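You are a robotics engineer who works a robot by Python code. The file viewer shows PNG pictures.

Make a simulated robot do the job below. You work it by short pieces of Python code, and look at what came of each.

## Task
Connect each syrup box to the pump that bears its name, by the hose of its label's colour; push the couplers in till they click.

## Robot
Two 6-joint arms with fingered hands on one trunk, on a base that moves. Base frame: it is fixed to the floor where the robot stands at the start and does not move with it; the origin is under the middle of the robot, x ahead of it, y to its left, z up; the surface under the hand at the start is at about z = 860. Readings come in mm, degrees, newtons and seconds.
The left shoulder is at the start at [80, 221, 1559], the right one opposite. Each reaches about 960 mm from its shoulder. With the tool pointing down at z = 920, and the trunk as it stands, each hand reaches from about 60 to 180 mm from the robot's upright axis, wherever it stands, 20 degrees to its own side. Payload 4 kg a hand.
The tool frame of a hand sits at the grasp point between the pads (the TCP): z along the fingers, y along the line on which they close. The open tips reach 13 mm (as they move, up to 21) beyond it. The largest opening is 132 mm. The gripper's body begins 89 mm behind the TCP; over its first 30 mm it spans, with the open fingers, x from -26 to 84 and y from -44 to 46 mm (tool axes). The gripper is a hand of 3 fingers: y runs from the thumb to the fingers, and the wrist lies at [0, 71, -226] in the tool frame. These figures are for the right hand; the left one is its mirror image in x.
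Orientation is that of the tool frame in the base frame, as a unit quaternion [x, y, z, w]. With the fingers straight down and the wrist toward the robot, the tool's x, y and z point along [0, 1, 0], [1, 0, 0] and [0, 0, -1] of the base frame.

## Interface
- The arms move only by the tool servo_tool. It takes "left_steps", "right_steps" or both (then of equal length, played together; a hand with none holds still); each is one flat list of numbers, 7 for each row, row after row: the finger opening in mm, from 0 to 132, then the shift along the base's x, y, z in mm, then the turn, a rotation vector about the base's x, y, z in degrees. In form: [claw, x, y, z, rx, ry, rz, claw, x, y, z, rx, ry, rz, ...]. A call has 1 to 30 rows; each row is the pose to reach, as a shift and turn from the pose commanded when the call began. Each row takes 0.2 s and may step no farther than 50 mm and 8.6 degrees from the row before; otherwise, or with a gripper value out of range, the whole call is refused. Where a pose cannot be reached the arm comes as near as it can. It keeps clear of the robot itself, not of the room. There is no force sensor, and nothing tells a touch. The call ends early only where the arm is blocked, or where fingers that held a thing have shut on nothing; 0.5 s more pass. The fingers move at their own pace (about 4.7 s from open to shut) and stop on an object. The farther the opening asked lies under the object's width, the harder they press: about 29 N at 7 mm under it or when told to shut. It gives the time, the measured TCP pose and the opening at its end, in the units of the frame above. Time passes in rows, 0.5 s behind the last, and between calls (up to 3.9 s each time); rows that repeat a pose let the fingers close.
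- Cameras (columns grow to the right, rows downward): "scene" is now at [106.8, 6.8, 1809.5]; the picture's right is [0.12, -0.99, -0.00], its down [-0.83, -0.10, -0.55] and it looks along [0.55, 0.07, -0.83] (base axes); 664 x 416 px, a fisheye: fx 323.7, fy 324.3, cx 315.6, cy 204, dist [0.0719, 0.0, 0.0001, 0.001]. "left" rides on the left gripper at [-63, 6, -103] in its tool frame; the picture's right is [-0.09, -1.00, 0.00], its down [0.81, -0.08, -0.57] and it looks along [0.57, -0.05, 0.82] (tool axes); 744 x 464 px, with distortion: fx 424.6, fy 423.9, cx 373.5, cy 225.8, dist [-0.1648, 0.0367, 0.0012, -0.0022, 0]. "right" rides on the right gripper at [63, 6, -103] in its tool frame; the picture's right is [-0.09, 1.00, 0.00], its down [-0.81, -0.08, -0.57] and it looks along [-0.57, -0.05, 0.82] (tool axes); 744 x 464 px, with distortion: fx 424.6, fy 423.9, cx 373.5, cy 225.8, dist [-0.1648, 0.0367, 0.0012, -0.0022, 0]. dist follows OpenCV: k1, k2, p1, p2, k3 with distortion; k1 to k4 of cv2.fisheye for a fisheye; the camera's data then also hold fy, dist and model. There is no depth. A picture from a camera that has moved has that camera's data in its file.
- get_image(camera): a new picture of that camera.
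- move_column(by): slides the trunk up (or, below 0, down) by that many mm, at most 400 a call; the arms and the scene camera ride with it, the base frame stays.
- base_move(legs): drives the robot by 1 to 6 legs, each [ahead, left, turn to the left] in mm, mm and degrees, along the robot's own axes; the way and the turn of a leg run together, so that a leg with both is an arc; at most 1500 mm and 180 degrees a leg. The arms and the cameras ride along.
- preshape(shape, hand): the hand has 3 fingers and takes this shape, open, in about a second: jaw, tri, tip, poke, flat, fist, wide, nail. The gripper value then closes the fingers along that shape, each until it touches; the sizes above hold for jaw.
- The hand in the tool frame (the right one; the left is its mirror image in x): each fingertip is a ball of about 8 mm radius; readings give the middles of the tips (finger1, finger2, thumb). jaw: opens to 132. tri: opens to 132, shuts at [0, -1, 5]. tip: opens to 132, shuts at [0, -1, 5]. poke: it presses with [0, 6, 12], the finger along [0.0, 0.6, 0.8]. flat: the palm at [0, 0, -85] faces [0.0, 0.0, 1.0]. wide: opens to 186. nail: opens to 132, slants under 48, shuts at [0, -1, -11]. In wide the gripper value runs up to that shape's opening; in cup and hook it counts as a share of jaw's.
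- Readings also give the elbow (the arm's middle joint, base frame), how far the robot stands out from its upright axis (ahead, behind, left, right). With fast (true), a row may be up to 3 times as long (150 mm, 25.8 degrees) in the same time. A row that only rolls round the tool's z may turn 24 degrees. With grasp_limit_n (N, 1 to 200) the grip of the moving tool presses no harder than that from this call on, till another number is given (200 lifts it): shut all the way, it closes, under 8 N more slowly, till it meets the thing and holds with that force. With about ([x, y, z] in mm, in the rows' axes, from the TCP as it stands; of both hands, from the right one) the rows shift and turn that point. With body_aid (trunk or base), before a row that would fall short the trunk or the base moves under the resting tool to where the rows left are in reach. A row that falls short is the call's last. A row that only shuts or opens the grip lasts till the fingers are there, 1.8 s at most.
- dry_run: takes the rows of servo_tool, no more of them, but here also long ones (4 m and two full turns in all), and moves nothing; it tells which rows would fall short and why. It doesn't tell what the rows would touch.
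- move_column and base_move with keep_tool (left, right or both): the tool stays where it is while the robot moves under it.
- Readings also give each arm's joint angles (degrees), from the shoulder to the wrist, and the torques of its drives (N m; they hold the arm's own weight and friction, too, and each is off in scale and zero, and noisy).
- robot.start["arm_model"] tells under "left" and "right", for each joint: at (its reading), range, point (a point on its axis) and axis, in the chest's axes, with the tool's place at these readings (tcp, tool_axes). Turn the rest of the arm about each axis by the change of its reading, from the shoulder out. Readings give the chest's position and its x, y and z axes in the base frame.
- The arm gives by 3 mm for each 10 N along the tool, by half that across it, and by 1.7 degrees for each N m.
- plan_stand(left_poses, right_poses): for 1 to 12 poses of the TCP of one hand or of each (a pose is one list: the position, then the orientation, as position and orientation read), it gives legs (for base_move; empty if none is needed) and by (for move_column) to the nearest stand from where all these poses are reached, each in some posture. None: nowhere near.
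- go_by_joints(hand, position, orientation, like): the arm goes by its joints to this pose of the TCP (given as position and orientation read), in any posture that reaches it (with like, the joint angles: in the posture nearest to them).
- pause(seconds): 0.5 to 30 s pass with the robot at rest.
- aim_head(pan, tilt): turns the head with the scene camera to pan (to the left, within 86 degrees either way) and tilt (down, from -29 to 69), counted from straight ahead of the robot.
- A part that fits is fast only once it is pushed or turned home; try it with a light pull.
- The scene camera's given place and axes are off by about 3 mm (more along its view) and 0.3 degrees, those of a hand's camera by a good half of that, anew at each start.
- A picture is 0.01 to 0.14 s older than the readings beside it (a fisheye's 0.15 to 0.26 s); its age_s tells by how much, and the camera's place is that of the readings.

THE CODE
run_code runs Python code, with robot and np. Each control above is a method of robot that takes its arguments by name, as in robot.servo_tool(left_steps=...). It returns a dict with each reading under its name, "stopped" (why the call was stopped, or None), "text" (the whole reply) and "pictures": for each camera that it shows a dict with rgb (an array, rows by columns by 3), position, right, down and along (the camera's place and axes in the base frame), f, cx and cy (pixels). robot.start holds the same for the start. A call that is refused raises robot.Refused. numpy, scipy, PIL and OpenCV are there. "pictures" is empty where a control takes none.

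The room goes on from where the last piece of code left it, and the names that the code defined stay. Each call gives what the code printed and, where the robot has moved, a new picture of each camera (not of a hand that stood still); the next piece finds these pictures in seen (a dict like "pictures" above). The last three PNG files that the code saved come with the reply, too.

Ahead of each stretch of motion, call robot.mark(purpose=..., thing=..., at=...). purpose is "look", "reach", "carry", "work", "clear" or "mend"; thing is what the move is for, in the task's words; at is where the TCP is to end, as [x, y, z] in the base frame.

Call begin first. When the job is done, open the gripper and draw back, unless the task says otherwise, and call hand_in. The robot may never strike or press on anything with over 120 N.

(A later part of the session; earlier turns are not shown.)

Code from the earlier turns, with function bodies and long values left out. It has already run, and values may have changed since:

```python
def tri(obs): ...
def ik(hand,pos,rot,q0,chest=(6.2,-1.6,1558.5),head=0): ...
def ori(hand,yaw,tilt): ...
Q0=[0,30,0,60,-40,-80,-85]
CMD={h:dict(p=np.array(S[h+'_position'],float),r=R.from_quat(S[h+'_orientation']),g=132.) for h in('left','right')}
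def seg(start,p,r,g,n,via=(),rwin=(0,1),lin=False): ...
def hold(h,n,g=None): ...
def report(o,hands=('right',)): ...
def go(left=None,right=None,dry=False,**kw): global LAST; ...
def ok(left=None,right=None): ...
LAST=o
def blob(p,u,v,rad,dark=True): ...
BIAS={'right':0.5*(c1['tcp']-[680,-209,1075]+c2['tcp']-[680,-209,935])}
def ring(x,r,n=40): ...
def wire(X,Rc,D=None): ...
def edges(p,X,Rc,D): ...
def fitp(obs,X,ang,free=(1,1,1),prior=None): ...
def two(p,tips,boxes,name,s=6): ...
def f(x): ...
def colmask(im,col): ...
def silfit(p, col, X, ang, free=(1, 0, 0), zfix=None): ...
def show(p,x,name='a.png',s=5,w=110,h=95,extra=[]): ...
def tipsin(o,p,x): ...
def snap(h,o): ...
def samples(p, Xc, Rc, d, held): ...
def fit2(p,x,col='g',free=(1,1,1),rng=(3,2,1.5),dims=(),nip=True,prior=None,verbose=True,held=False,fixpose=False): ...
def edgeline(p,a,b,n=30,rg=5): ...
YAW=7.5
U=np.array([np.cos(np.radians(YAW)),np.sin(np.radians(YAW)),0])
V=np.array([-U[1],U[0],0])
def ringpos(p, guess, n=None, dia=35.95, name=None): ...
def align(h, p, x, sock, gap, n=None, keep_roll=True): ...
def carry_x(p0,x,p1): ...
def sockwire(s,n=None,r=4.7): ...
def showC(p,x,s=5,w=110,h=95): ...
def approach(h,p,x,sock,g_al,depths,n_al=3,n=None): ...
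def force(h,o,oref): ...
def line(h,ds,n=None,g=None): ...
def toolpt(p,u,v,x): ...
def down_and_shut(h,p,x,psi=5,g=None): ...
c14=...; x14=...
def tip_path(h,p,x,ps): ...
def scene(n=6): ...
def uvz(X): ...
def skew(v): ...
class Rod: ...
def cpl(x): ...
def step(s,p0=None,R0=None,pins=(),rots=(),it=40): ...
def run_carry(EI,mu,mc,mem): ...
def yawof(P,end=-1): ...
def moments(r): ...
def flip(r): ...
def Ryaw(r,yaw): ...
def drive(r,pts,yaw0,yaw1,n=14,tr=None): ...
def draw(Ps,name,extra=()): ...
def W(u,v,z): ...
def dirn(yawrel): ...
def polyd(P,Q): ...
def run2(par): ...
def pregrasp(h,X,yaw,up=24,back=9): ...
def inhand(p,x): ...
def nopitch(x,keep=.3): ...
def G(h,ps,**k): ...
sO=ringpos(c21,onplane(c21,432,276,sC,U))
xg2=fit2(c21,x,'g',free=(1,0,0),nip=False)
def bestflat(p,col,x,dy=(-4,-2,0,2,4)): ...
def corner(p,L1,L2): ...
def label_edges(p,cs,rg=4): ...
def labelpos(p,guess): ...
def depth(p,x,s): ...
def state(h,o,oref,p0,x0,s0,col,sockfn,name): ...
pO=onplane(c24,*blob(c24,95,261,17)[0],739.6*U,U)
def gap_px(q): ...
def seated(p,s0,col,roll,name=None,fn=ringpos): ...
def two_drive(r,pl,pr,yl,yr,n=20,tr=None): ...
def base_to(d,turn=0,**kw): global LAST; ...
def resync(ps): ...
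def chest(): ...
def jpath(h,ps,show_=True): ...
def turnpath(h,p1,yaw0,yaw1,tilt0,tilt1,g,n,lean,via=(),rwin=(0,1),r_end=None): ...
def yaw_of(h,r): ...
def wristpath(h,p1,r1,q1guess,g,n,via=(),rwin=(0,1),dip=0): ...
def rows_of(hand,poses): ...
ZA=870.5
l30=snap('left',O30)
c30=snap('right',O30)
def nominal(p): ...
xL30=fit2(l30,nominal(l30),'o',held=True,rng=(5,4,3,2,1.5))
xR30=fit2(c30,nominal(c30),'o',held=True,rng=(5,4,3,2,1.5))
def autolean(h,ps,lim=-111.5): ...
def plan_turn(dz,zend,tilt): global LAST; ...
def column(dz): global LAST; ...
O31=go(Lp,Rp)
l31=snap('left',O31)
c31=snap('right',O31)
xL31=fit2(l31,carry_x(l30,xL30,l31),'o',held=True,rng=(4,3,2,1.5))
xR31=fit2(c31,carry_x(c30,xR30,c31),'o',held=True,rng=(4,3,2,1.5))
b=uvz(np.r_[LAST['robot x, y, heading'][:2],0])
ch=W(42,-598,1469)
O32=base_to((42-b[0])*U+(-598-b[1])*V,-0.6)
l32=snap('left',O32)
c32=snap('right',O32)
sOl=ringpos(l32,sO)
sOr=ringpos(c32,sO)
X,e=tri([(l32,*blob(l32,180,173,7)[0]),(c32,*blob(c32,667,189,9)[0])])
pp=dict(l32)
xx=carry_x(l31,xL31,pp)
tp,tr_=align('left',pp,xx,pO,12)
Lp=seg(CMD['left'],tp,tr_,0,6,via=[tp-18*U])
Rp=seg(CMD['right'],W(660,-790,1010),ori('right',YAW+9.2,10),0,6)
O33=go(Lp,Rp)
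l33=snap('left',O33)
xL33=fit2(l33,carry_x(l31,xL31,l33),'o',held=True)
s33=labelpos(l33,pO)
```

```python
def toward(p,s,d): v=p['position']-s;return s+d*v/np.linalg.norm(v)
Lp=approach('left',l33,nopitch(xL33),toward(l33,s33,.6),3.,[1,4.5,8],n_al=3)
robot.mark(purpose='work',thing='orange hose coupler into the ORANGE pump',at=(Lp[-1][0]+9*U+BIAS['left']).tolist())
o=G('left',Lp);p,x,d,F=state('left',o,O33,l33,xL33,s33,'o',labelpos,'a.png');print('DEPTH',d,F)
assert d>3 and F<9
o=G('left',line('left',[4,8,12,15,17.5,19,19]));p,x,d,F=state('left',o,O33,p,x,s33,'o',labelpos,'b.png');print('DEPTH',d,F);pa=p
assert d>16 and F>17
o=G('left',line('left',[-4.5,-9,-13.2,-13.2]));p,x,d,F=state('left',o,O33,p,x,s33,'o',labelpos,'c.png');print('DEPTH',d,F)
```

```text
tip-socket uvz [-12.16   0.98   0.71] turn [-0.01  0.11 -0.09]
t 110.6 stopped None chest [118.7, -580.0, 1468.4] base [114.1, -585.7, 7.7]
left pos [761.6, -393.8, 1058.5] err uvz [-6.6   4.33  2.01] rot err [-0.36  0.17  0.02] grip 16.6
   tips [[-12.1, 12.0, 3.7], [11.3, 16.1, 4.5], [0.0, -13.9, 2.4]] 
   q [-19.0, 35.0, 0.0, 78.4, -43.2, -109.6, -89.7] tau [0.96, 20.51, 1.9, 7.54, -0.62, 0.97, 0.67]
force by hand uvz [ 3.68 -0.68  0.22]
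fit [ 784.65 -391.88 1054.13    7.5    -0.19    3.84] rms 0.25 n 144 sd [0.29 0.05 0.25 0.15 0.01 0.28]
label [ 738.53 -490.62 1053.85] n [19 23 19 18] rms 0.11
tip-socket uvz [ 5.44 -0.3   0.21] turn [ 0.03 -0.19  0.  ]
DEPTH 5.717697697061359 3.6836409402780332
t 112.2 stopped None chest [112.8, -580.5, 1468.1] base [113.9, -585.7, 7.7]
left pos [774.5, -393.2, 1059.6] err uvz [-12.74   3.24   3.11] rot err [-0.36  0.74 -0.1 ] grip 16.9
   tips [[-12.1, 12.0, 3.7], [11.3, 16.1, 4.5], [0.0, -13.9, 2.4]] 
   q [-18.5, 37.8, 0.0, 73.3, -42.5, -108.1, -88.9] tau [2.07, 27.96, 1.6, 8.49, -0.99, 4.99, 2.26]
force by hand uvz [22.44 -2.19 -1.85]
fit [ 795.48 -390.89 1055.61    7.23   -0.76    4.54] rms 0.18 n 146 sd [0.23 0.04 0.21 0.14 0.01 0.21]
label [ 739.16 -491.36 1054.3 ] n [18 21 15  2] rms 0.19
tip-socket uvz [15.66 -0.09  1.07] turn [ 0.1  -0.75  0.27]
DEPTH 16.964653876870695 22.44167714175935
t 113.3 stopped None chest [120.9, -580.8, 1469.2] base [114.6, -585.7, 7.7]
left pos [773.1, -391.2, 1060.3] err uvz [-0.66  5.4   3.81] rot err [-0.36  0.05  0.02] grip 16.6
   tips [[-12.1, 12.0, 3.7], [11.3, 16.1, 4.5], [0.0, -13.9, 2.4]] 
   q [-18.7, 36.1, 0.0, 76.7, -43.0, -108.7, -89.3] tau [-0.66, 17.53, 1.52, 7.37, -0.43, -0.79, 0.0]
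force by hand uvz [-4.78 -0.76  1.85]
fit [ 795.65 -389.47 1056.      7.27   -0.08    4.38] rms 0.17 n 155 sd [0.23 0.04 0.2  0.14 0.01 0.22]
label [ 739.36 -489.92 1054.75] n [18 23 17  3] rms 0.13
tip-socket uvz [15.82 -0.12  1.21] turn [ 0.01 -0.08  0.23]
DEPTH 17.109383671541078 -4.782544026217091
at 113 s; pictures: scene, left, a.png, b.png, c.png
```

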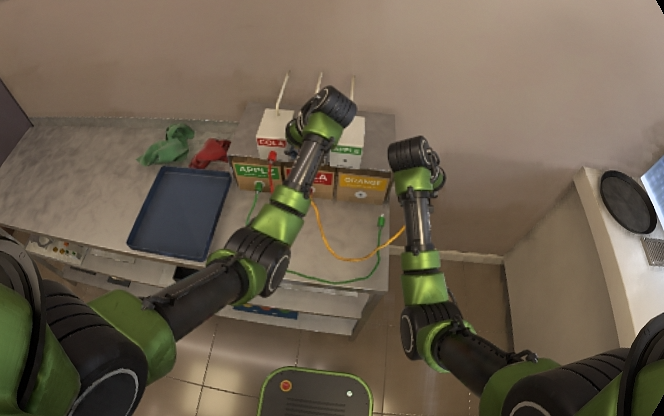

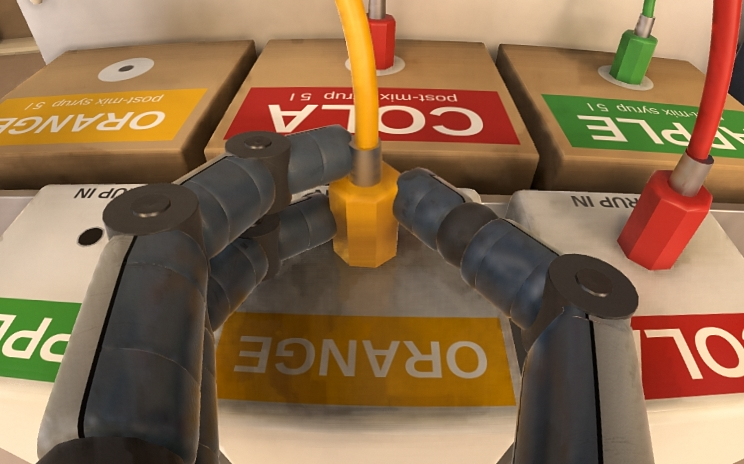

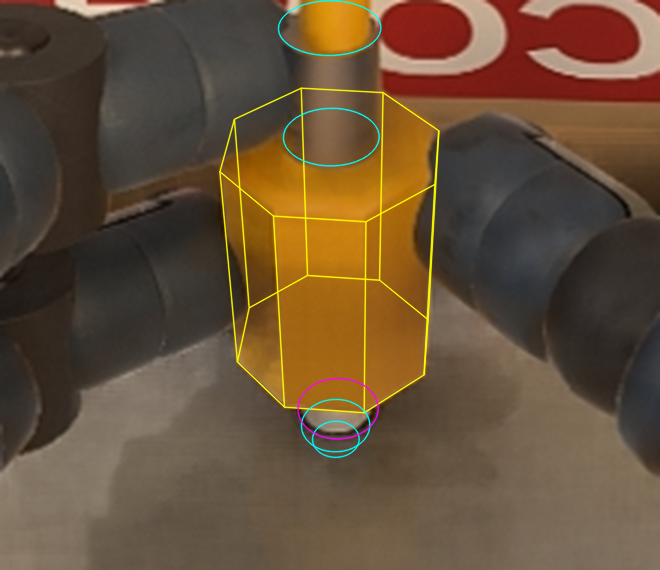

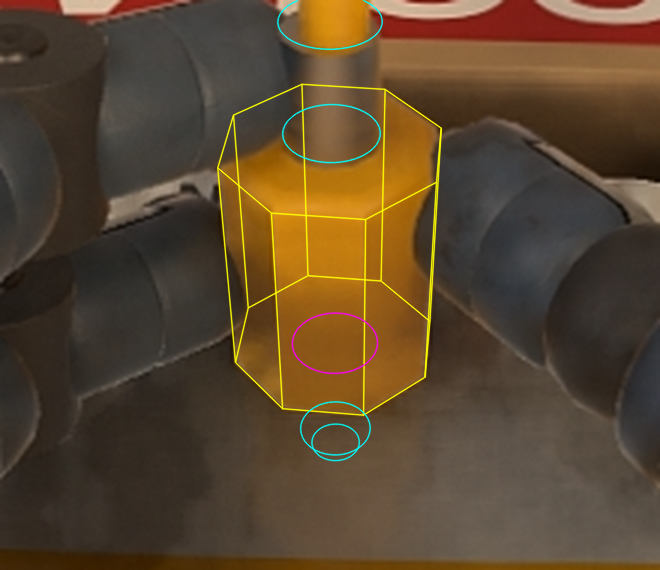

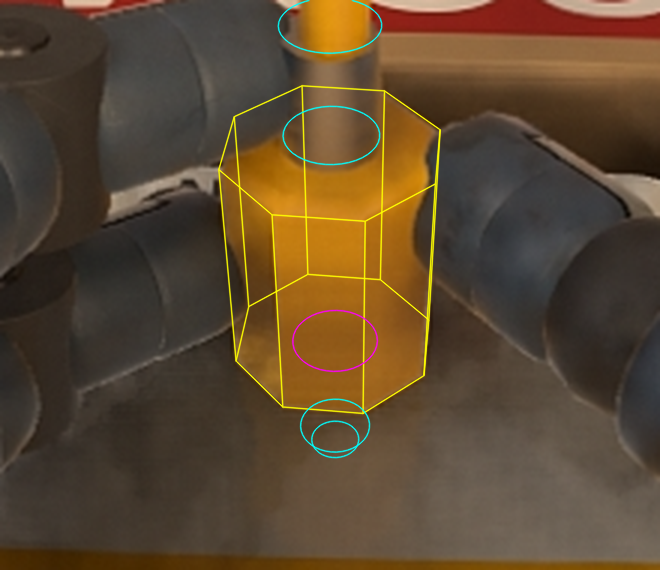

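```python
def release(h):
    c=CMD[h];p0=c['p']+3.2*U
    return [(p0,c['r'],34)]*2+[(p0-4*U+[0,0,8],c['r'],34),(p0-13*U+[0,0,21],c['r'],34)]
Lp=release('left');assert ok(Lp,None)
robot.mark(purpose='clear',thing='orange hose coupler',at=W(610,-270,1120).tolist())
O34=go(Lp,None);l34=snap('left',O34);c34=snap('right',O34);seated(l34,s33,'o',4,'b.png',labelpos)
xR34=fit2(c34,carry_x(c31,xR31,c34),'o',held=True);print(inhand(c34,xR34))
CMD['right']['p']=c34['tcp']-BIAS['right']
tp,tr_=align('right',c34,xR34,(2*sO+sOr)/3,6)
Lp=seg(CMD['left'],W(610,-270,1120),ori('left',YAW-5,22),34,13,via=[W(680,-470,1120)],rwin=(0,.6))
Rp=hold('right',2)+seg(CMD['right'],tp,tr_,0,11,via=[tp-25*U-15*V+[0,0,25]])
print('wrist gap',[round(np.linalg.norm(a[0]+a[1].apply([0,71,-226])-b[0]-b[1].apply([0,71,-226]))) for a,b in zip(Lp,Rp)])
assert ok(Lp,Rp) and (tip_path('right',c34,xR34,Rp)@U).max()<733
robot.mark(purpose='carry',thing='orange hose coupler to the ORANGE box',at=(tp+BIAS['right']).tolist())
O35=go(Lp,Rp);c35=snap('right',O35)
x35=fit2(c35,carry_x(c34,xR34,c35),'o',held=True);s35=ringpos(c35,sO);align('right',c35,x35,s35,0);print(inhand(c35,x35));tipsin(O35,c35,x35);show(c35,x35,extra=sockwire(s35))
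```

```text
L (np.float64(15.811388300841877), np.float64(0.0))
t 114.7 stopped None chest [119.7, -580.4, 1468.7] base [114.1, -585.7, 7.7]
left pos [759.1, -395.2, 1078.3] err uvz [-5.26  3.26  0.81] rot err [-0.36  0.17  0.02] grip 34.3
   tips [[-11.3, 24.2, 5.3], [12.1, 25.5, 5.2], [0.0, -25.7, 4.2]] 
   q [-19.2, 35.5, 0.0, 81.1, -44.0, -111.9, -91.9] tau [0.21, 18.72, 1.92, 7.36, -0.77, -0.06, 0.28]
label [ 738.86 -490.8  1053.91] n [17 21 19 24] rms 0.14
fit [ 796.56 -390.34 1054.18    7.4     0.89    4.06] rms 0.22 n 167 sd [0.27 0.05 0.23 0.16 0.31 0.27]
   seated depth 17.359595441263423 lat -0.1558462937179324
fit [ 776.71 -686.9  1010.75    7.43    2.77   -5.7 ] rms 0.16 n 155 sd [0.27 0.06 0.21 0.1  0.12 0.24]
(array([-20.98,  -0.84,   6.  ]), array([-9.07,  7.19]))
tip-socket uvz [ -40.16 -129.28  105.88] turn [-0.36  2.74  0.07]
wrist gap [186, 189, 188, 189, 196, 208, 225, 247, 271, 296, 320, 340, 354]
L (np.float64(29.928174387103333), np.float64(2.2022174118345608))
R (np.float64(23.7868790314828), np.float64(0.3328860070710444))
t 119.0 stopped None chest [117.7, -579.8, 1468.1] base [114.2, -585.7, 7.7]
left pos [635.7, -186.7, 1121.2] err uvz [-4.11  1.92  1.2 ] rot err [-0.15  0.21  0.04] grip 34.8
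   tips [[-11.3, 24.2, 5.3], [12.1, 25.5, 5.2], [0.0, -25.7, 4.2]] 
   q [5.5, 14.5, 0.0, 121.1, -36.4, -103.1, -111.6] tau [0.53, 11.81, 1.9, 6.38, -0.55, 0.35, 0.37]
right pos [771.8, -559.4, 909.2] err uvz [-2.06  1.86  2.54] rot err [-0.25  0.1  -0.05] grip 17.8
   tips [[11.9, 15.5, 3.7], [-11.9, 17.1, 5.2], [0.0, -13.2, 2.4]] 
   q [-22.2, 32.4, 0.0, 57.5, -40.3, -93.0, -75.2] tau [1.39, 17.73, 0.0, 7.64, -0.32, -0.04, 0.16]
fit [ 792.31 -554.54  905.14    7.7    -0.48   -6.32] rms 0.19 n 144 sd [0.27 0.06 0.23 0.1  0.16 0.28]
ring [ 816.75 -550.    905.9 ] uv 737.97 -651.9 n 106 rms 0.38
tip-socket uvz [-7.72 -1.25 -0.9 ] turn [ 0.06 -0.48 -0.2 ]
(array([-20.23,  -1.22,   5.88]), array([-9.01,  7.46]))
  tip [-34.36  11.48  -2.03]
  tip [-11.11  16.78  -0.37]
  tip [-18.38 -15.05   0.75]
at 119 s; pictures: scene, right, left, b.png, a.png
```

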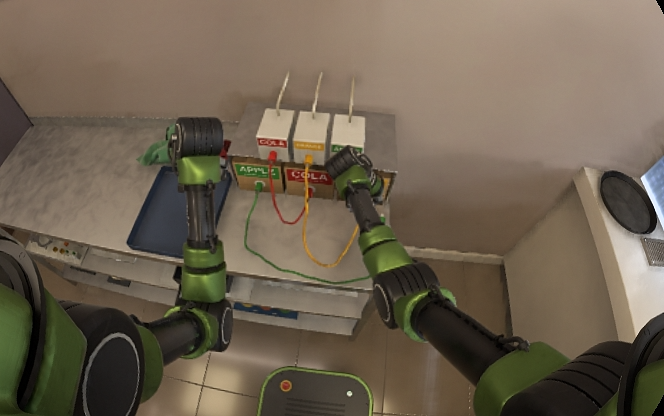

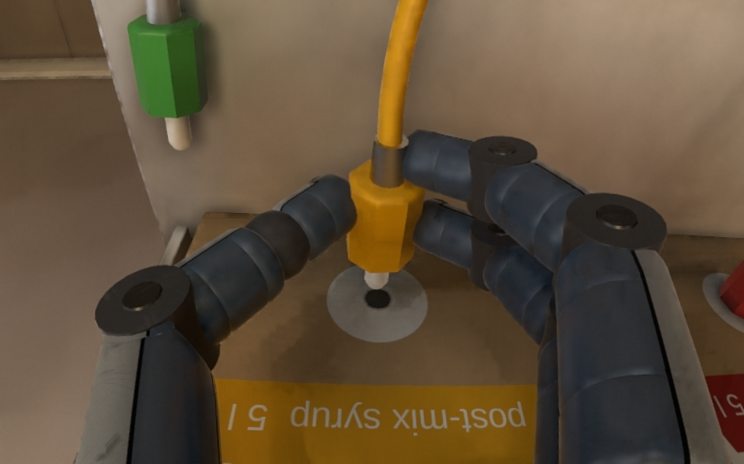

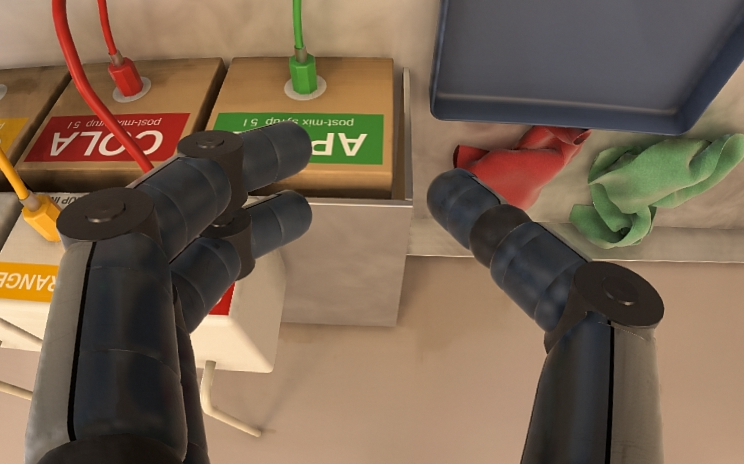

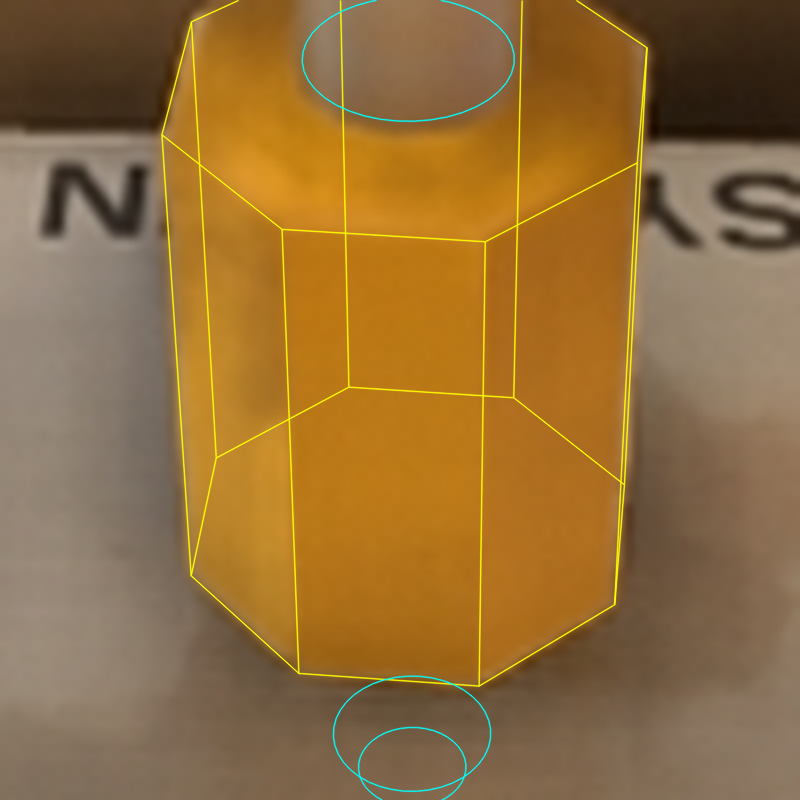

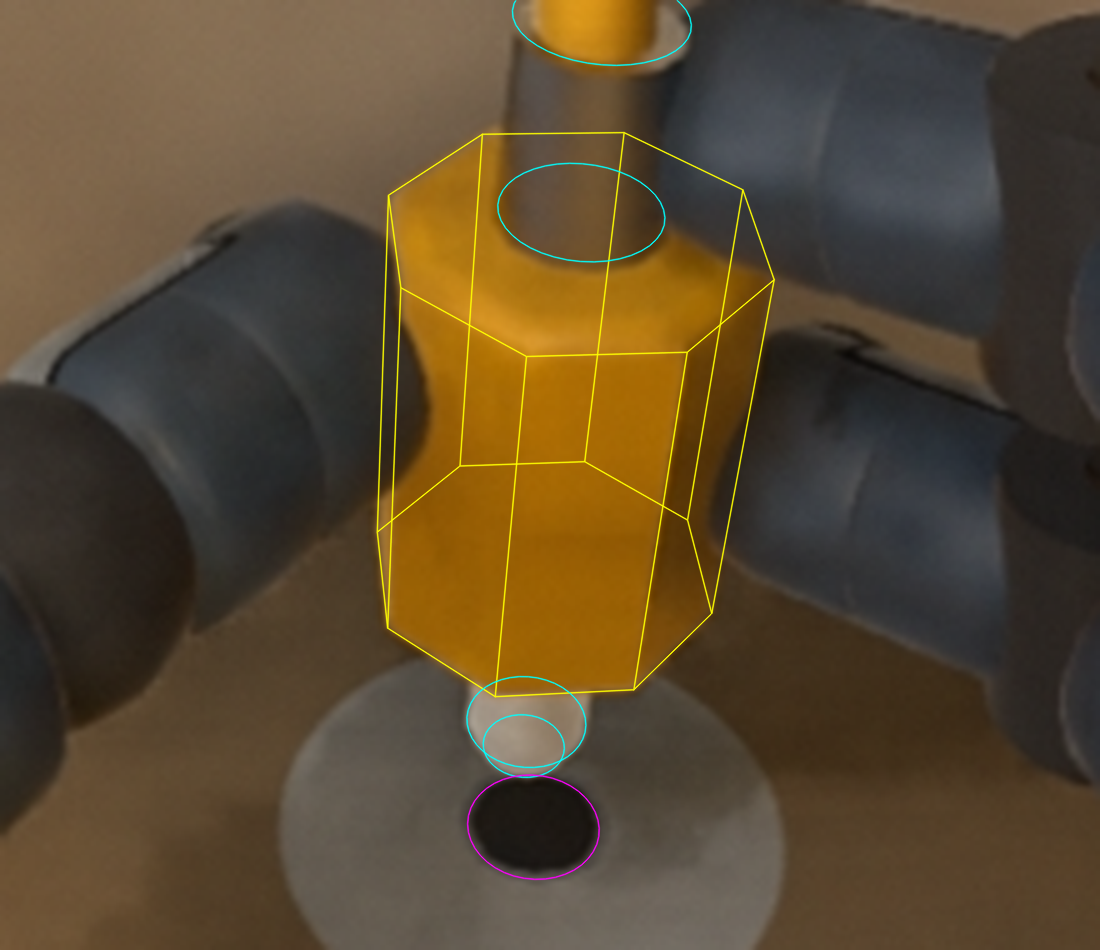

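```python
Rp=approach('right',c35,x35,s35-[0,0,.2],2.5,[1,4.5,8],n_al=2)
robot.mark(purpose='work',thing='orange hose coupler into the ORANGE box',at=(Rp[-1][0]+9*U+BIAS['right']).tolist())
o=G('right',Rp);p,x,d,F=state('right',o,O35,c35,x35,s35,'o',ringpos,'a.png');print('DEPTH',d,F)
assert d>3 and F<9
o=G('right',line('right',[4,8,12,15,17.5,19,19]));p,x,d,F=state('right',o,O35,p,x,s35,'o',ringpos,'b.png');print('DEPTH',d,F);pa=p
assert d>16 and F>17
o=G('right',line('right',[-4.5,-9,-13.,-13.]));p,x,d,F=state('right',o,O35,p,x,s35,'o',ringpos,'c.png');print('DEPTH',d,F)
```

```text
tip-socket uvz [-7.72 -1.25 -0.7 ] turn [ 0.06 -0.48 -0.2 ]
t 120.5 stopped None chest [116.4, -579.6, 1468.9] base [114.1, -585.7, 7.7]
right pos [785.1, -556.9, 908.6] err uvz [-4.23  1.22  1.56] rot err [-0.52  0.44  0.02] grip 17.5
   tips [[11.9, 15.5, 3.7], [-11.9, 17.1, 5.2], [0.0, -13.2, 2.4]] 
   q [-21.8, 35.4, 0.0, 52.4, -40.3, -90.9, -74.0] tau [1.95, 20.49, 0.18, 9.07, -0.53, 1.09, 0.81]
force by hand uvz [ 5.59  0.93 -0.52]
fit [ 805.11 -552.55  905.62    7.44   -0.37   -6.13] rms 0.24 n 124 sd [0.23 0.06 0.21 0.16 0.01 0.3 ]
ring [ 816.38 -551.1   904.91] uv 737.47 -652.94 n 90 rms 0.17
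tip-socket uvz [5.74 0.01 0.6 ] turn [ 0.05 -0.36  0.06]
DEPTH 6.448447930733455 5.590486761629192
t 122.1 stopped None chest [112.5, -580.5, 1469.0] base [113.9, -585.7, 7.7]
right pos [796.7, -555.7, 908.7] err uvz [-11.58   0.89   1.66] rot err [-0.46  0.79  0.15] grip 18.2
   tips [[11.9, 15.5, 3.7], [-11.9, 17.1, 5.2], [0.0, -11.7, 1.8]] 
   q [-21.2, 39.4, 0.0, 45.0, -40.2, -88.4, -72.8] tau [4.55, 26.68, 0.23, 12.24, -1.38, 4.77, 2.74]
force by hand uvz [24.53  2.14 -7.22]
fit [ 815.28 -550.78  906.22    7.62   -0.71   -7.26] rms 0.2 n 119 sd [0.29 0.06 0.27 0.17 0.01 0.3 ]
ring [ 816.67 -550.54  905.6 ] uv 737.83 -652.43 n 54 rms 0.12
tip-socket uvz [15.69 -0.02  0.41] turn [ 0.09 -0.7  -0.12]
DEPTH 16.300937755999072 24.533053878659906
t 123.3 stopped None chest [120.5, -579.3, 1468.1] base [114.6, -585.7, 7.7]
right pos [796.6, -556.7, 908.8] err uvz [ 1.19 -0.09  1.76] rot err [-0.34 -0.01  0.15] grip 18.2
   tips [[11.9, 15.5, 3.7], [-11.9, 17.1, 5.2], [0.0, -11.7, 1.8]] 
   q [-21.5, 36.9, 0.0, 49.9, -40.4, -89.7, -73.3] tau [0.16, 16.17, 0.17, 7.48, -0.11, -1.02, -0.26]
force by hand uvz [-5.17  0.06  2.72]
fit [ 816.62 -551.44  906.26    7.25    0.1    -7.26] rms 0.13 n 134 sd [0.22 0.06 0.2  0.15 0.01 0.25]
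ring [ 817.43 -551.29  905.77] uv 738.48 -653.27 n 55 rms 0.15
tip-socket uvz [16.28 -0.12  0.51] turn [-0.01  0.1   0.25]
DEPTH 16.774241829358107 -5.167075382821202
at 123 s; pictures: scene, right, a.png, b.png, c.png
```

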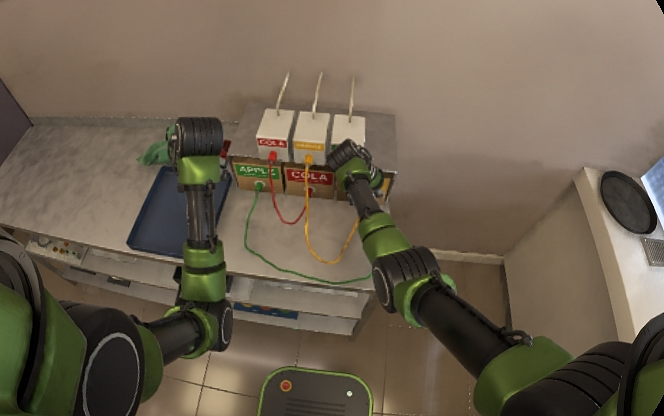

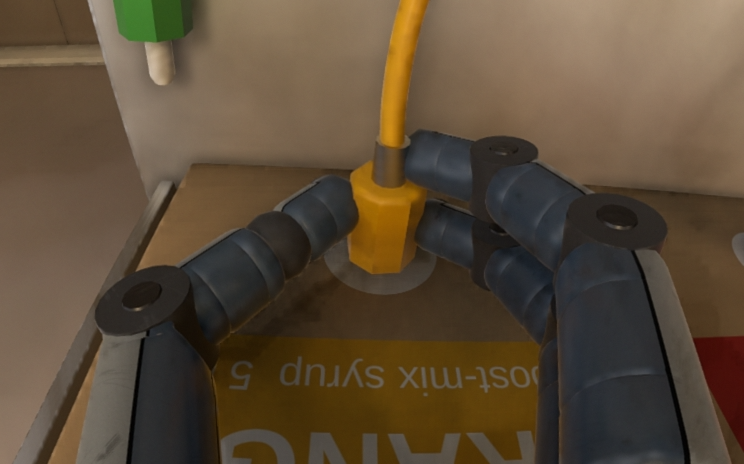

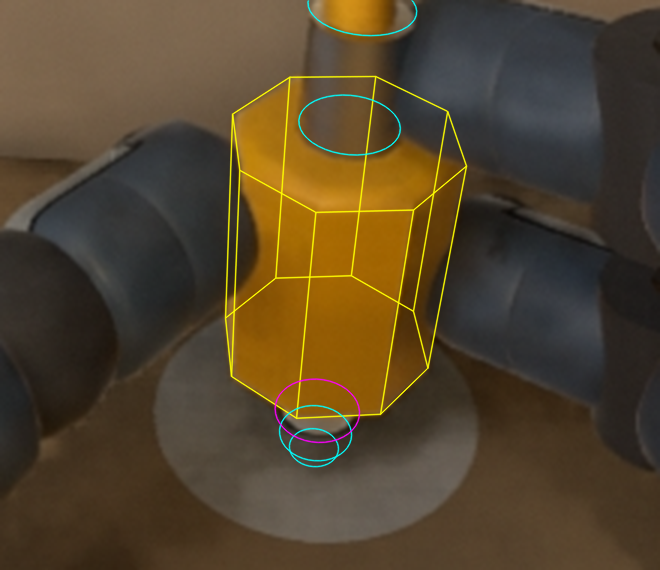

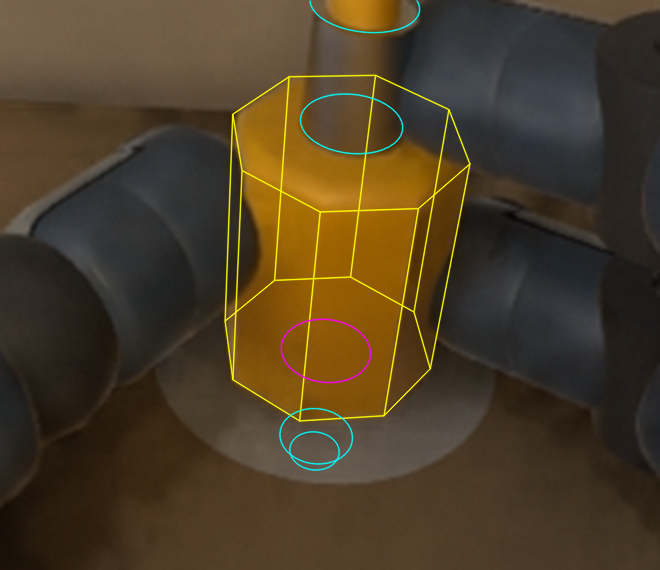

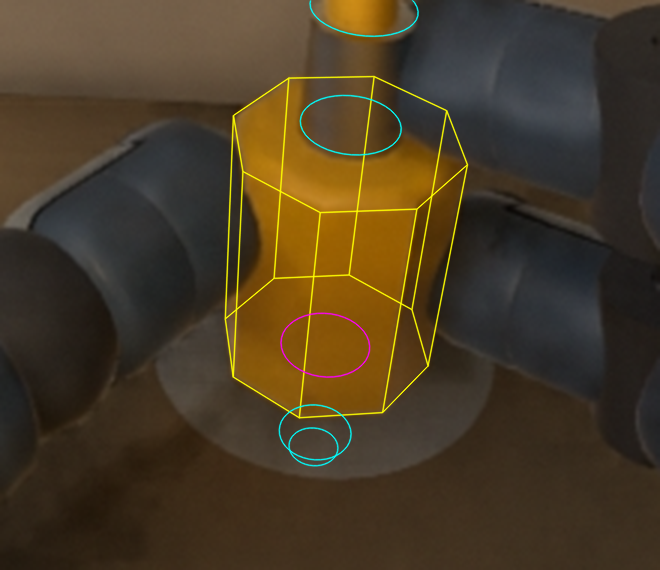

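```python
xg2=fit2(c35,silfit(c35,'g',xg2[:3],xg2[3:6],zfix=ZA,free=(0,0,0)),'g',free=(1,0,0),rng=(4,3,2,1.5));print(uvz(xg2[:3]))
BIAS['right']=np.array([-2.0,1.2,2.2])
gp,pre,gr=pregrasp('right',np.r_[xg2[:2],ZA],xg2[3],up=30,back=11)
Rp=release('right')
Rp2=seg(Rp[-1],pre,gr,32,8,via=[Rp[-1][0]-25*U-25*V+[0,0,14],pre+[0,0,25]])
print(uvz(np.array([p_[0] for p_ in Rp2])))
assert ok(None,Rp+Rp2)
robot.mark(purpose='clear',thing='orange hose coupler',at=Rp[-1][0].tolist())
O36=go(None,Rp);c36=snap('right',O36);seated(c36,s35,'o',-7,'b.png')
```

```text
fit [ 771.22 -628.19  870.87    3.04   -0.      0.  ] rms 0.16 n 232 sd [0.11 0.07 0.16 0.08 0.01 0.01]
[ 682.62 -723.48  870.87]
in coupler frame: front [-11.    18.46   0.68] thumb [-19.84 -18.46   0.  ] rear [-34.68  16.38  -2.66]
[[ 700.69 -661.44  930.62]
 [ 691.69 -671.4   933.02]
 [ 680.6  -684.53  933.1 ]
 [ 669.46 -698.51  929.78]
 [ 660.31 -710.5   923.34]
 [ 654.48 -718.37  915.22]
 [ 651.98 -721.82  907.47]
 [ 651.54 -722.44  902.26]]
R (np.float64(18.18737566844138), np.float64(1.3921929403705575))
t 124.8 stopped None chest [118.5, -578.8, 1468.7] base [114.1, -585.7, 7.7]
right pos [781.9, -556.7, 929.7] err uvz [-3.58  1.83  1.66] rot err [-0.36  0.1   0.16] grip 34.6
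   tips [[12.0, 25.5, 4.8], [-12.1, 25.7, 5.6], [-0.4, -25.7, 4.1]] 
   q [-21.9, 34.1, 0.0, 58.2, -40.5, -94.2, -76.7] tau [0.95, 17.93, 0.35, 8.38, -0.28, -0.18, 0.13]
ring [ 816.75 -550.72  905.61] uv 737.88 -652.62 n 92 rms 0.13
fit [ 816.54 -550.64  905.6     7.33    0.76   -7.37] rms 0.13 n 154 sd [0.09 0.04 0.06 0.14 0.3  0.22]
   seated depth 16.89507588907754 lat 0.10687783987979749
at 125 s; pictures: scene, right, b.png
```

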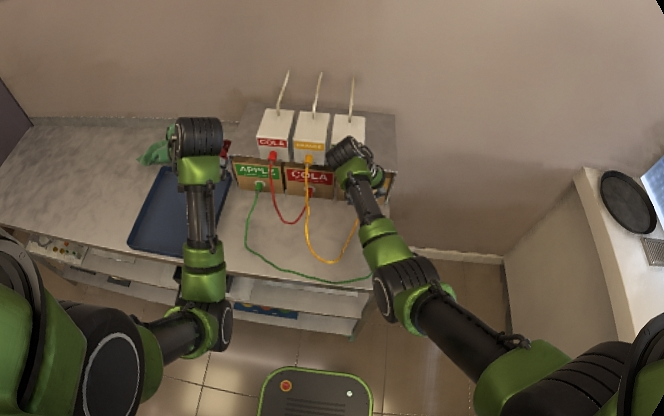

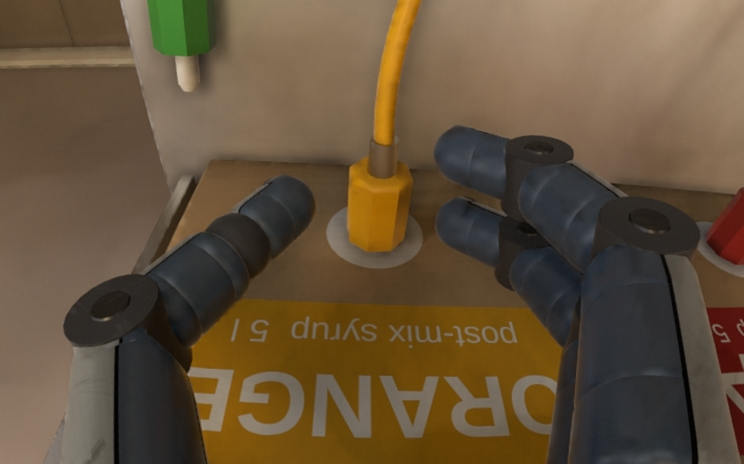

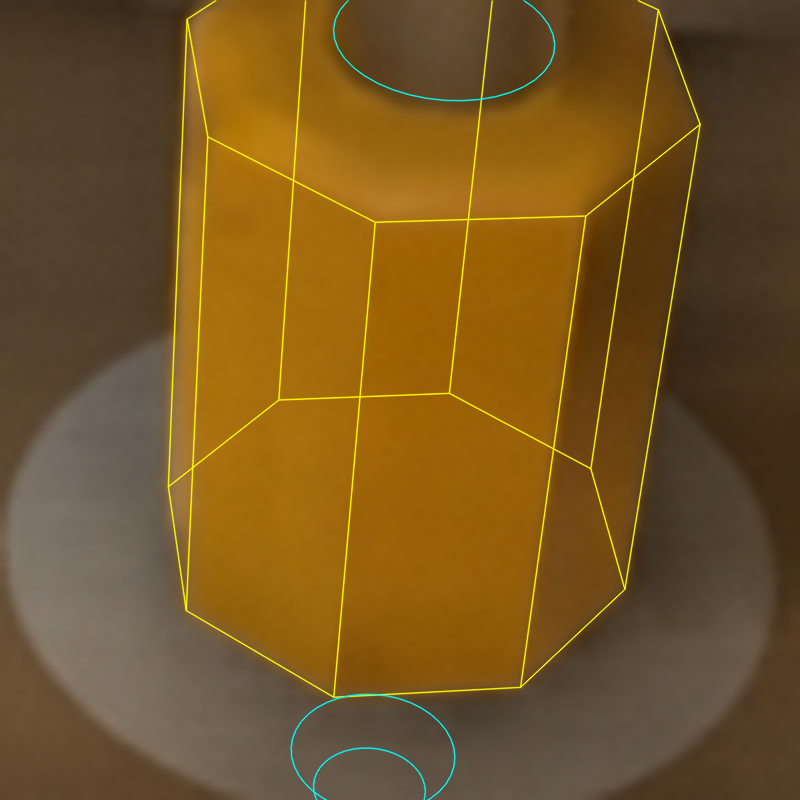

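```python
robot.mark(purpose='reach',thing='other green hose coupler',at=gp.tolist())
O37=go(None,Rp2);c37=snap('right',O37)
x37=fit2(c37,silfit(c37,'g',xg2[:3],xg2[3:6],zfix=ZA,free=(0,0,0)),'g',rng=(4,3,2,1.5));show(c37,x37,s=4)
```

```text
t 126.9 stopped None chest [118.2, -579.2, 1468.7] base [114.2, -585.7, 7.7]
right pos [739.2, -631.0, 904.1] err uvz [-1.02  0.35  1.84] rot err [-0.34  0.27 -0.13] grip 32.6
   tips [[12.8, 23.1, 4.9], [-11.9, 23.9, 4.7], [-0.3, -25.8, 3.9]] 
   q [-17.7, 22.5, 0.0, 72.6, -41.0, -99.1, -75.0] tau [1.25, 14.96, -0.05, 7.82, -0.28, -0.18, 0.16]
fit [ 772.   -629.25  871.37    3.02   -0.1    -0.16] rms 0.11 n 149 sd [0.2  0.03 0.2  0.09 0.14 0.34]
at 127 s; pictures: scene, right, a.png
```

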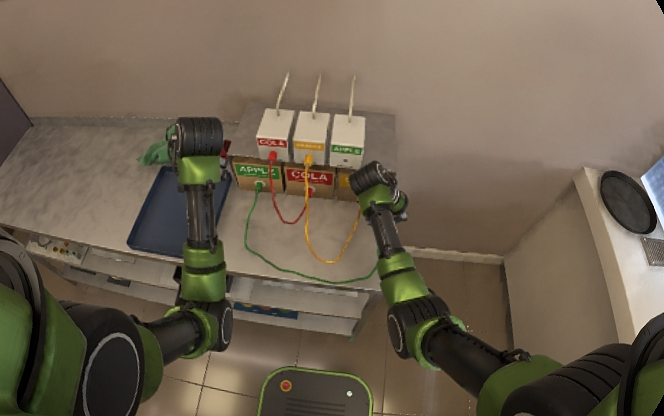

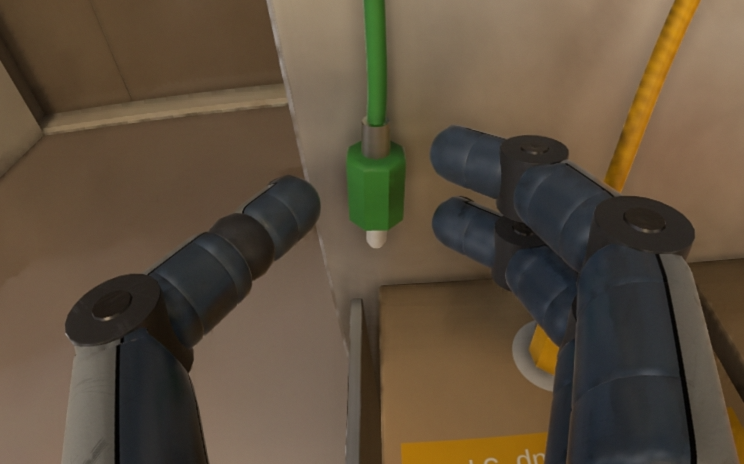

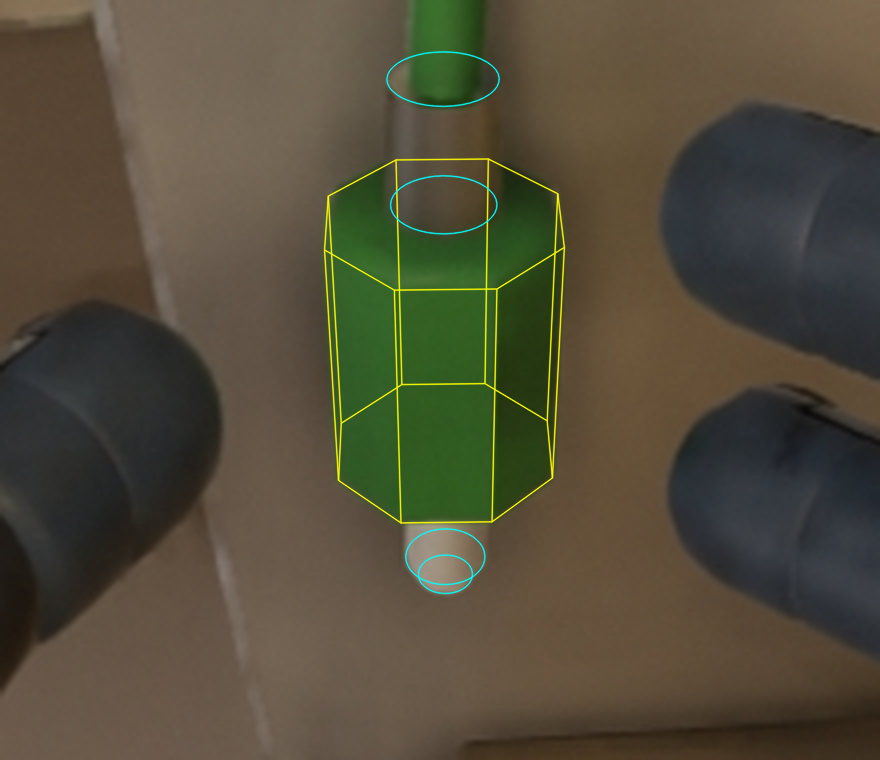

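```python
gp,Rp=down_and_shut('right',c37,x37);assert ok(None,Rp)
O38=go(None,Rp);c38=snap('right',O38)
x38=fit2(c38,nominal(c38),'g',held=True,rng=(5,4,3,2,1.5));tipsin(O38,c38,x38);show(c38,x38,'b.png',s=4);print(inhand(c38,x38))
assert np.abs(inhand(c14,x14)[0]-inhand(c38,x38)[0]).max()<2.5
pA=W(739,-592,1054.5)
tp,tr_=align('right',c38,nopitch(x38),pA,12);tp=tp+(c38['tcp']-CMD['right']['p']-BIAS['right'])
p0=CMD['right']['p']
Rp=seg(CMD['right'],tp,tr_,0,14,via=[p0+[0,0,110]+5*U,tp-15*U-35*V-[0,0,5]],rwin=(.1,.9))
assert ok(None,Rp) and (tip_path('right',c38,x38,Rp)@U).max()<730
robot.mark(purpose='carry',thing='green hose coupler to the APPLE pump',at=(tp+BIAS['right']).tolist())
O39=go(None,Rp);c39=snap('right',O39)
x39=fit2(c39,carry_x(c38,x38,c39),'g',held=True);s39=labelpos(c39,pA);align('right',c39,x39,s39,0);print(inhand(c39,x39));show(c39,x39,extra=sockwire(s39))
```

```text
in coupler frame: front [-10.7   18.46   0.48] thumb [-19.54 -18.46  -0.2 ] rear [-34.38  16.38  -2.86]
R (np.float64(8.486729640630493), np.float64(0.0037158990743211156))
t 130.1 stopped None chest [118.1, -579.3, 1468.7] base [114.2, -585.7, 7.7]
right pos [750.2, -630.7, 874.4] err uvz [-1.31  0.53  1.89] rot err [-0.23  0.39 -0.22] grip 16.9
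   tips [[11.6, 15.0, 3.7], [-11.8, 16.1, 5.0], [0.7, -14.0, 1.7]] 
   q [-17.1, 24.8, 0.0, 64.2, -40.4, -94.2, -71.3] tau [0.65, 14.56, 0.01, 6.4, -0.14, -0.1, 0.14]
fit [ 771.55 -628.88  870.74   -2.      0.24   -4.91] rms 0.22 n 144 sd [0.36 0.04 0.3  0.12 0.13 0.29]
  tip [-34.85  10.62  -1.57]
  tip [-12.01  15.69   0.13]
  tip [-19.51 -16.15   1.87]
(array([-20.86,  -1.41,   6.34]), array([-9.8 ,  7.25]))
tip-socket uvz [ -39.27 -135.03 -183.69] turn [-0.01  0.07  9.5 ]
R (np.float64(24.87819554849938), np.float64(1.1146075338988677))
t 133.5 stopped None chest [118.6, -578.6, 1468.7] base [114.2, -585.7, 7.7]
right pos [760.8, -498.7, 1058.0] err uvz [-1.09  1.98  2.2 ] rot err [-0.31  0.1  -0.12] grip 17.4
   tips [[11.6, 15.0, 3.7], [-11.8, 16.1, 5.0], [-0.2, -13.0, 1.5]] 
   q [-27.9, 38.2, 0.0, 72.6, -43.9, -111.4, -85.3] tau [0.53, 18.77, 0.15, 7.39, -0.19, 0.05, 0.21]
fit [ 781.19 -494.44 1053.93    7.7     0.89   -6.15] rms 0.18 n 131 sd [0.31 0.07 0.26 0.12 0.15 0.31]
label [ 738.56 -591.73 1054.47] n [24 24  5 24] rms 0.15
tip-socket uvz [-11.41  -0.37  -0.29] turn [-0.12  0.88 -0.2 ]
(array([-20.46,  -1.34,   6.11]), array([-9.7 ,  6.78]))
at 134 s; pictures: scene, right, b.png, a.png
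```

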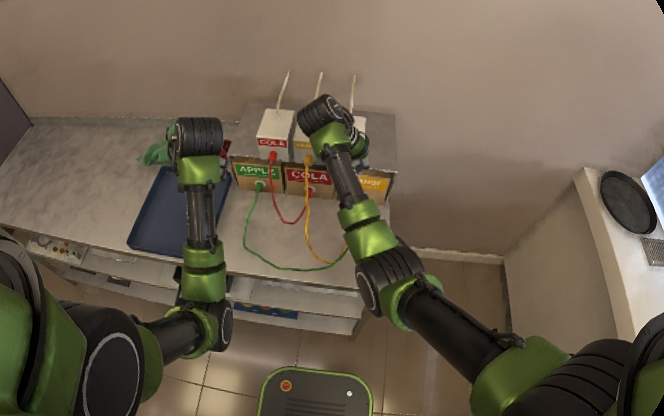

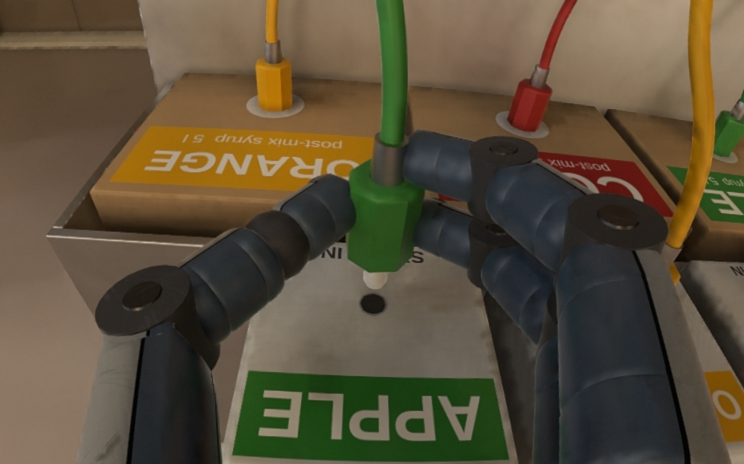

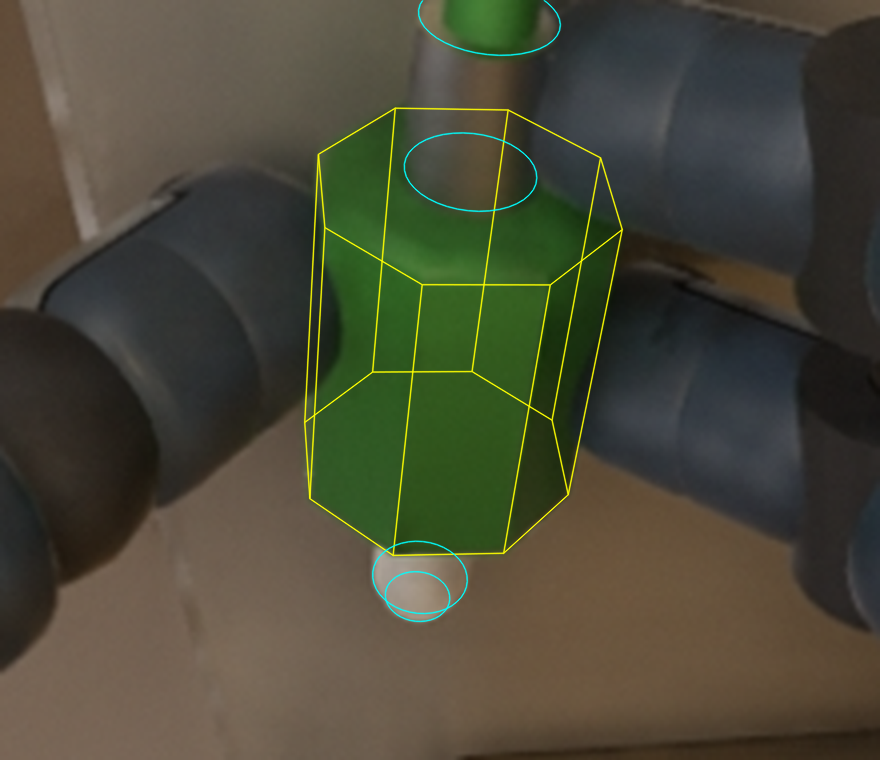

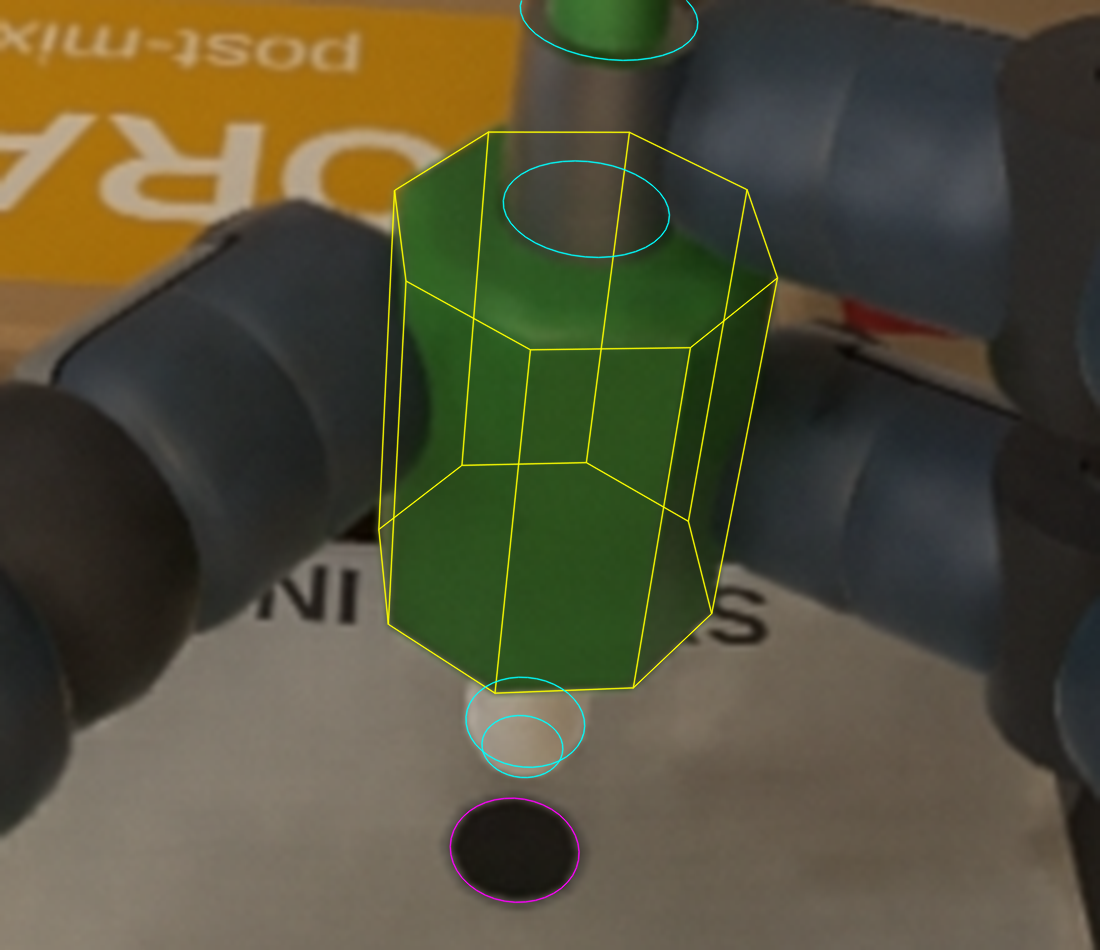

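```python
seated(c39,s35,'o',-7)
Rp=approach('right',c39,nopitch(x39),toward(c39,s39,.4),3.,[1,4.5,8],n_al=3)
robot.mark(purpose='work',thing='green hose coupler into the APPLE pump',at=(Rp[-1][0]+9*U+BIAS['right']).tolist())
o=G('right',Rp);p,x,d,F=state('right',o,O39,c39,x39,s39,'g',labelpos,'a.png');print('DEPTH',d,F)
assert d>3 and F<9
o=G('right',line('right',[4,8,12,15,17.5,19,19]));p,x,d,F=state('right',o,O39,p,x,s39,'g',labelpos,'b.png');print('DEPTH',d,F);pa=p
assert d>16 and F>17
o=G('right',line('right',[-4.5,-9,-13.,-13.]));p,x,d,F=state('right',o,O39,p,x,s39,'g',labelpos,'c.png');print('DEPTH',d,F)
```

```text
ring [ 816.87 -549.64  905.6 ] uv 738.14 -651.56 n 96 rms 0.11
fit [ 816.56 -549.47  905.6     7.53    0.08   -7.87] rms 0.13 n 106 sd [0.24 0.08 0.06 0.39 1.32 0.39]
   seated depth 16.815251502457137 lat 0.20865460175906753
tip-socket uvz [-11.09  -0.35  -0.53] turn [-0.03  0.27 -0.2 ]
t 135.1 stopped None chest [117.8, -580.0, 1469.0] base [114.1, -585.7, 7.7]
right pos [777.7, -497.1, 1058.2] err uvz [-3.22  0.88  1.69] rot err [-0.28 -0.05 -0.04] grip 17.4
   tips [[11.6, 15.0, 3.7], [-11.8, 16.1, 5.0], [-0.2, -13.0, 1.5]] 
   q [-27.2, 41.0, 0.0, 67.5, -43.2, -109.4, -84.2] tau [1.45, 20.77, 0.25, 8.3, -0.23, 0.99, 0.69]
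force by hand uvz [4.35 1.15 0.19]
fit [ 798.06 -492.38 1055.1     6.92    0.78   -5.72] rms 0.13 n 102 sd [0.28 0.09 0.25 0.22 0.01 0.34]
label [ 739.04 -592.36 1054.69] n [24 24 24 23] rms 0.16
tip-socket uvz [ 5.1  -0.14  0.63] turn [-0.1   0.77  0.58]
DEPTH 5.499712570985148 4.348609132446453
t 136.6 stopped None chest [113.6, -580.6, 1468.9] base [113.9, -585.8, 7.7]
right pos [788.8, -494.7, 1058.8] err uvz [-10.91   1.81   2.29] rot err [-0.49  0.51  0.06] grip 17.4
   tips [[11.6, 15.0, 3.7], [-11.8, 16.1, 5.0], [-0.2, -13.0, 1.5]] 
   q [-26.5, 44.1, 0.0, 61.6, -42.4, -107.3, -83.3] tau [4.12, 25.76, 0.16, 9.92, -0.82, 5.03, 2.6]
force by hand uvz [23.66  4.03 -4.25]
fit [ 808.65 -490.34 1056.3     7.21    0.2    -6.17] rms 0.2 n 115 sd [0.31 0.07 0.28 0.21 0.01 0.35]
label [ 738.72 -591.69 1055.36] n [22 15 23 14] rms 0.43
tip-socket uvz [16.18 -0.07  0.99] turn [-0.03  0.2   0.29]
DEPTH 17.10690982120859 23.659314757514426
t 137.6 stopped None chest [120.8, -580.4, 1468.4] base [115.1, -579.5, 7.8]
right pos [788.9, -495.6, 1059.5] err uvz [2.07 0.91 2.99] rot err [-0.15 -0.14 -0.03] grip 17.4
   tips [[11.6, 15.0, 3.7], [-11.8, 16.1, 5.0], [-0.2, -13.0, 1.5]] 
   q [-26.8, 42.4, 0.0, 65.3, -43.0, -108.3, -83.7] tau [-0.31, 17.4, -0.02, 7.51, -0.04, -1.05, -0.38]
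force by hand uvz [-5.54 -0.65  1.88]
fit [ 810.04 -490.65 1056.11    7.34    0.89   -6.49] rms 0.15 n 116 sd [0.29 0.06 0.27 0.2  0.01 0.33]
label [ 739.51 -592.13 1055.52] n [23 15 24 16] rms 0.42
tip-socket uvz [16.73 -0.09  0.84] turn [-0.12  0.88  0.16]
DEPTH 17.319002704778384 -5.542525866887819
at 138 s; pictures: scene, right, a.png, b.png, c.png
```

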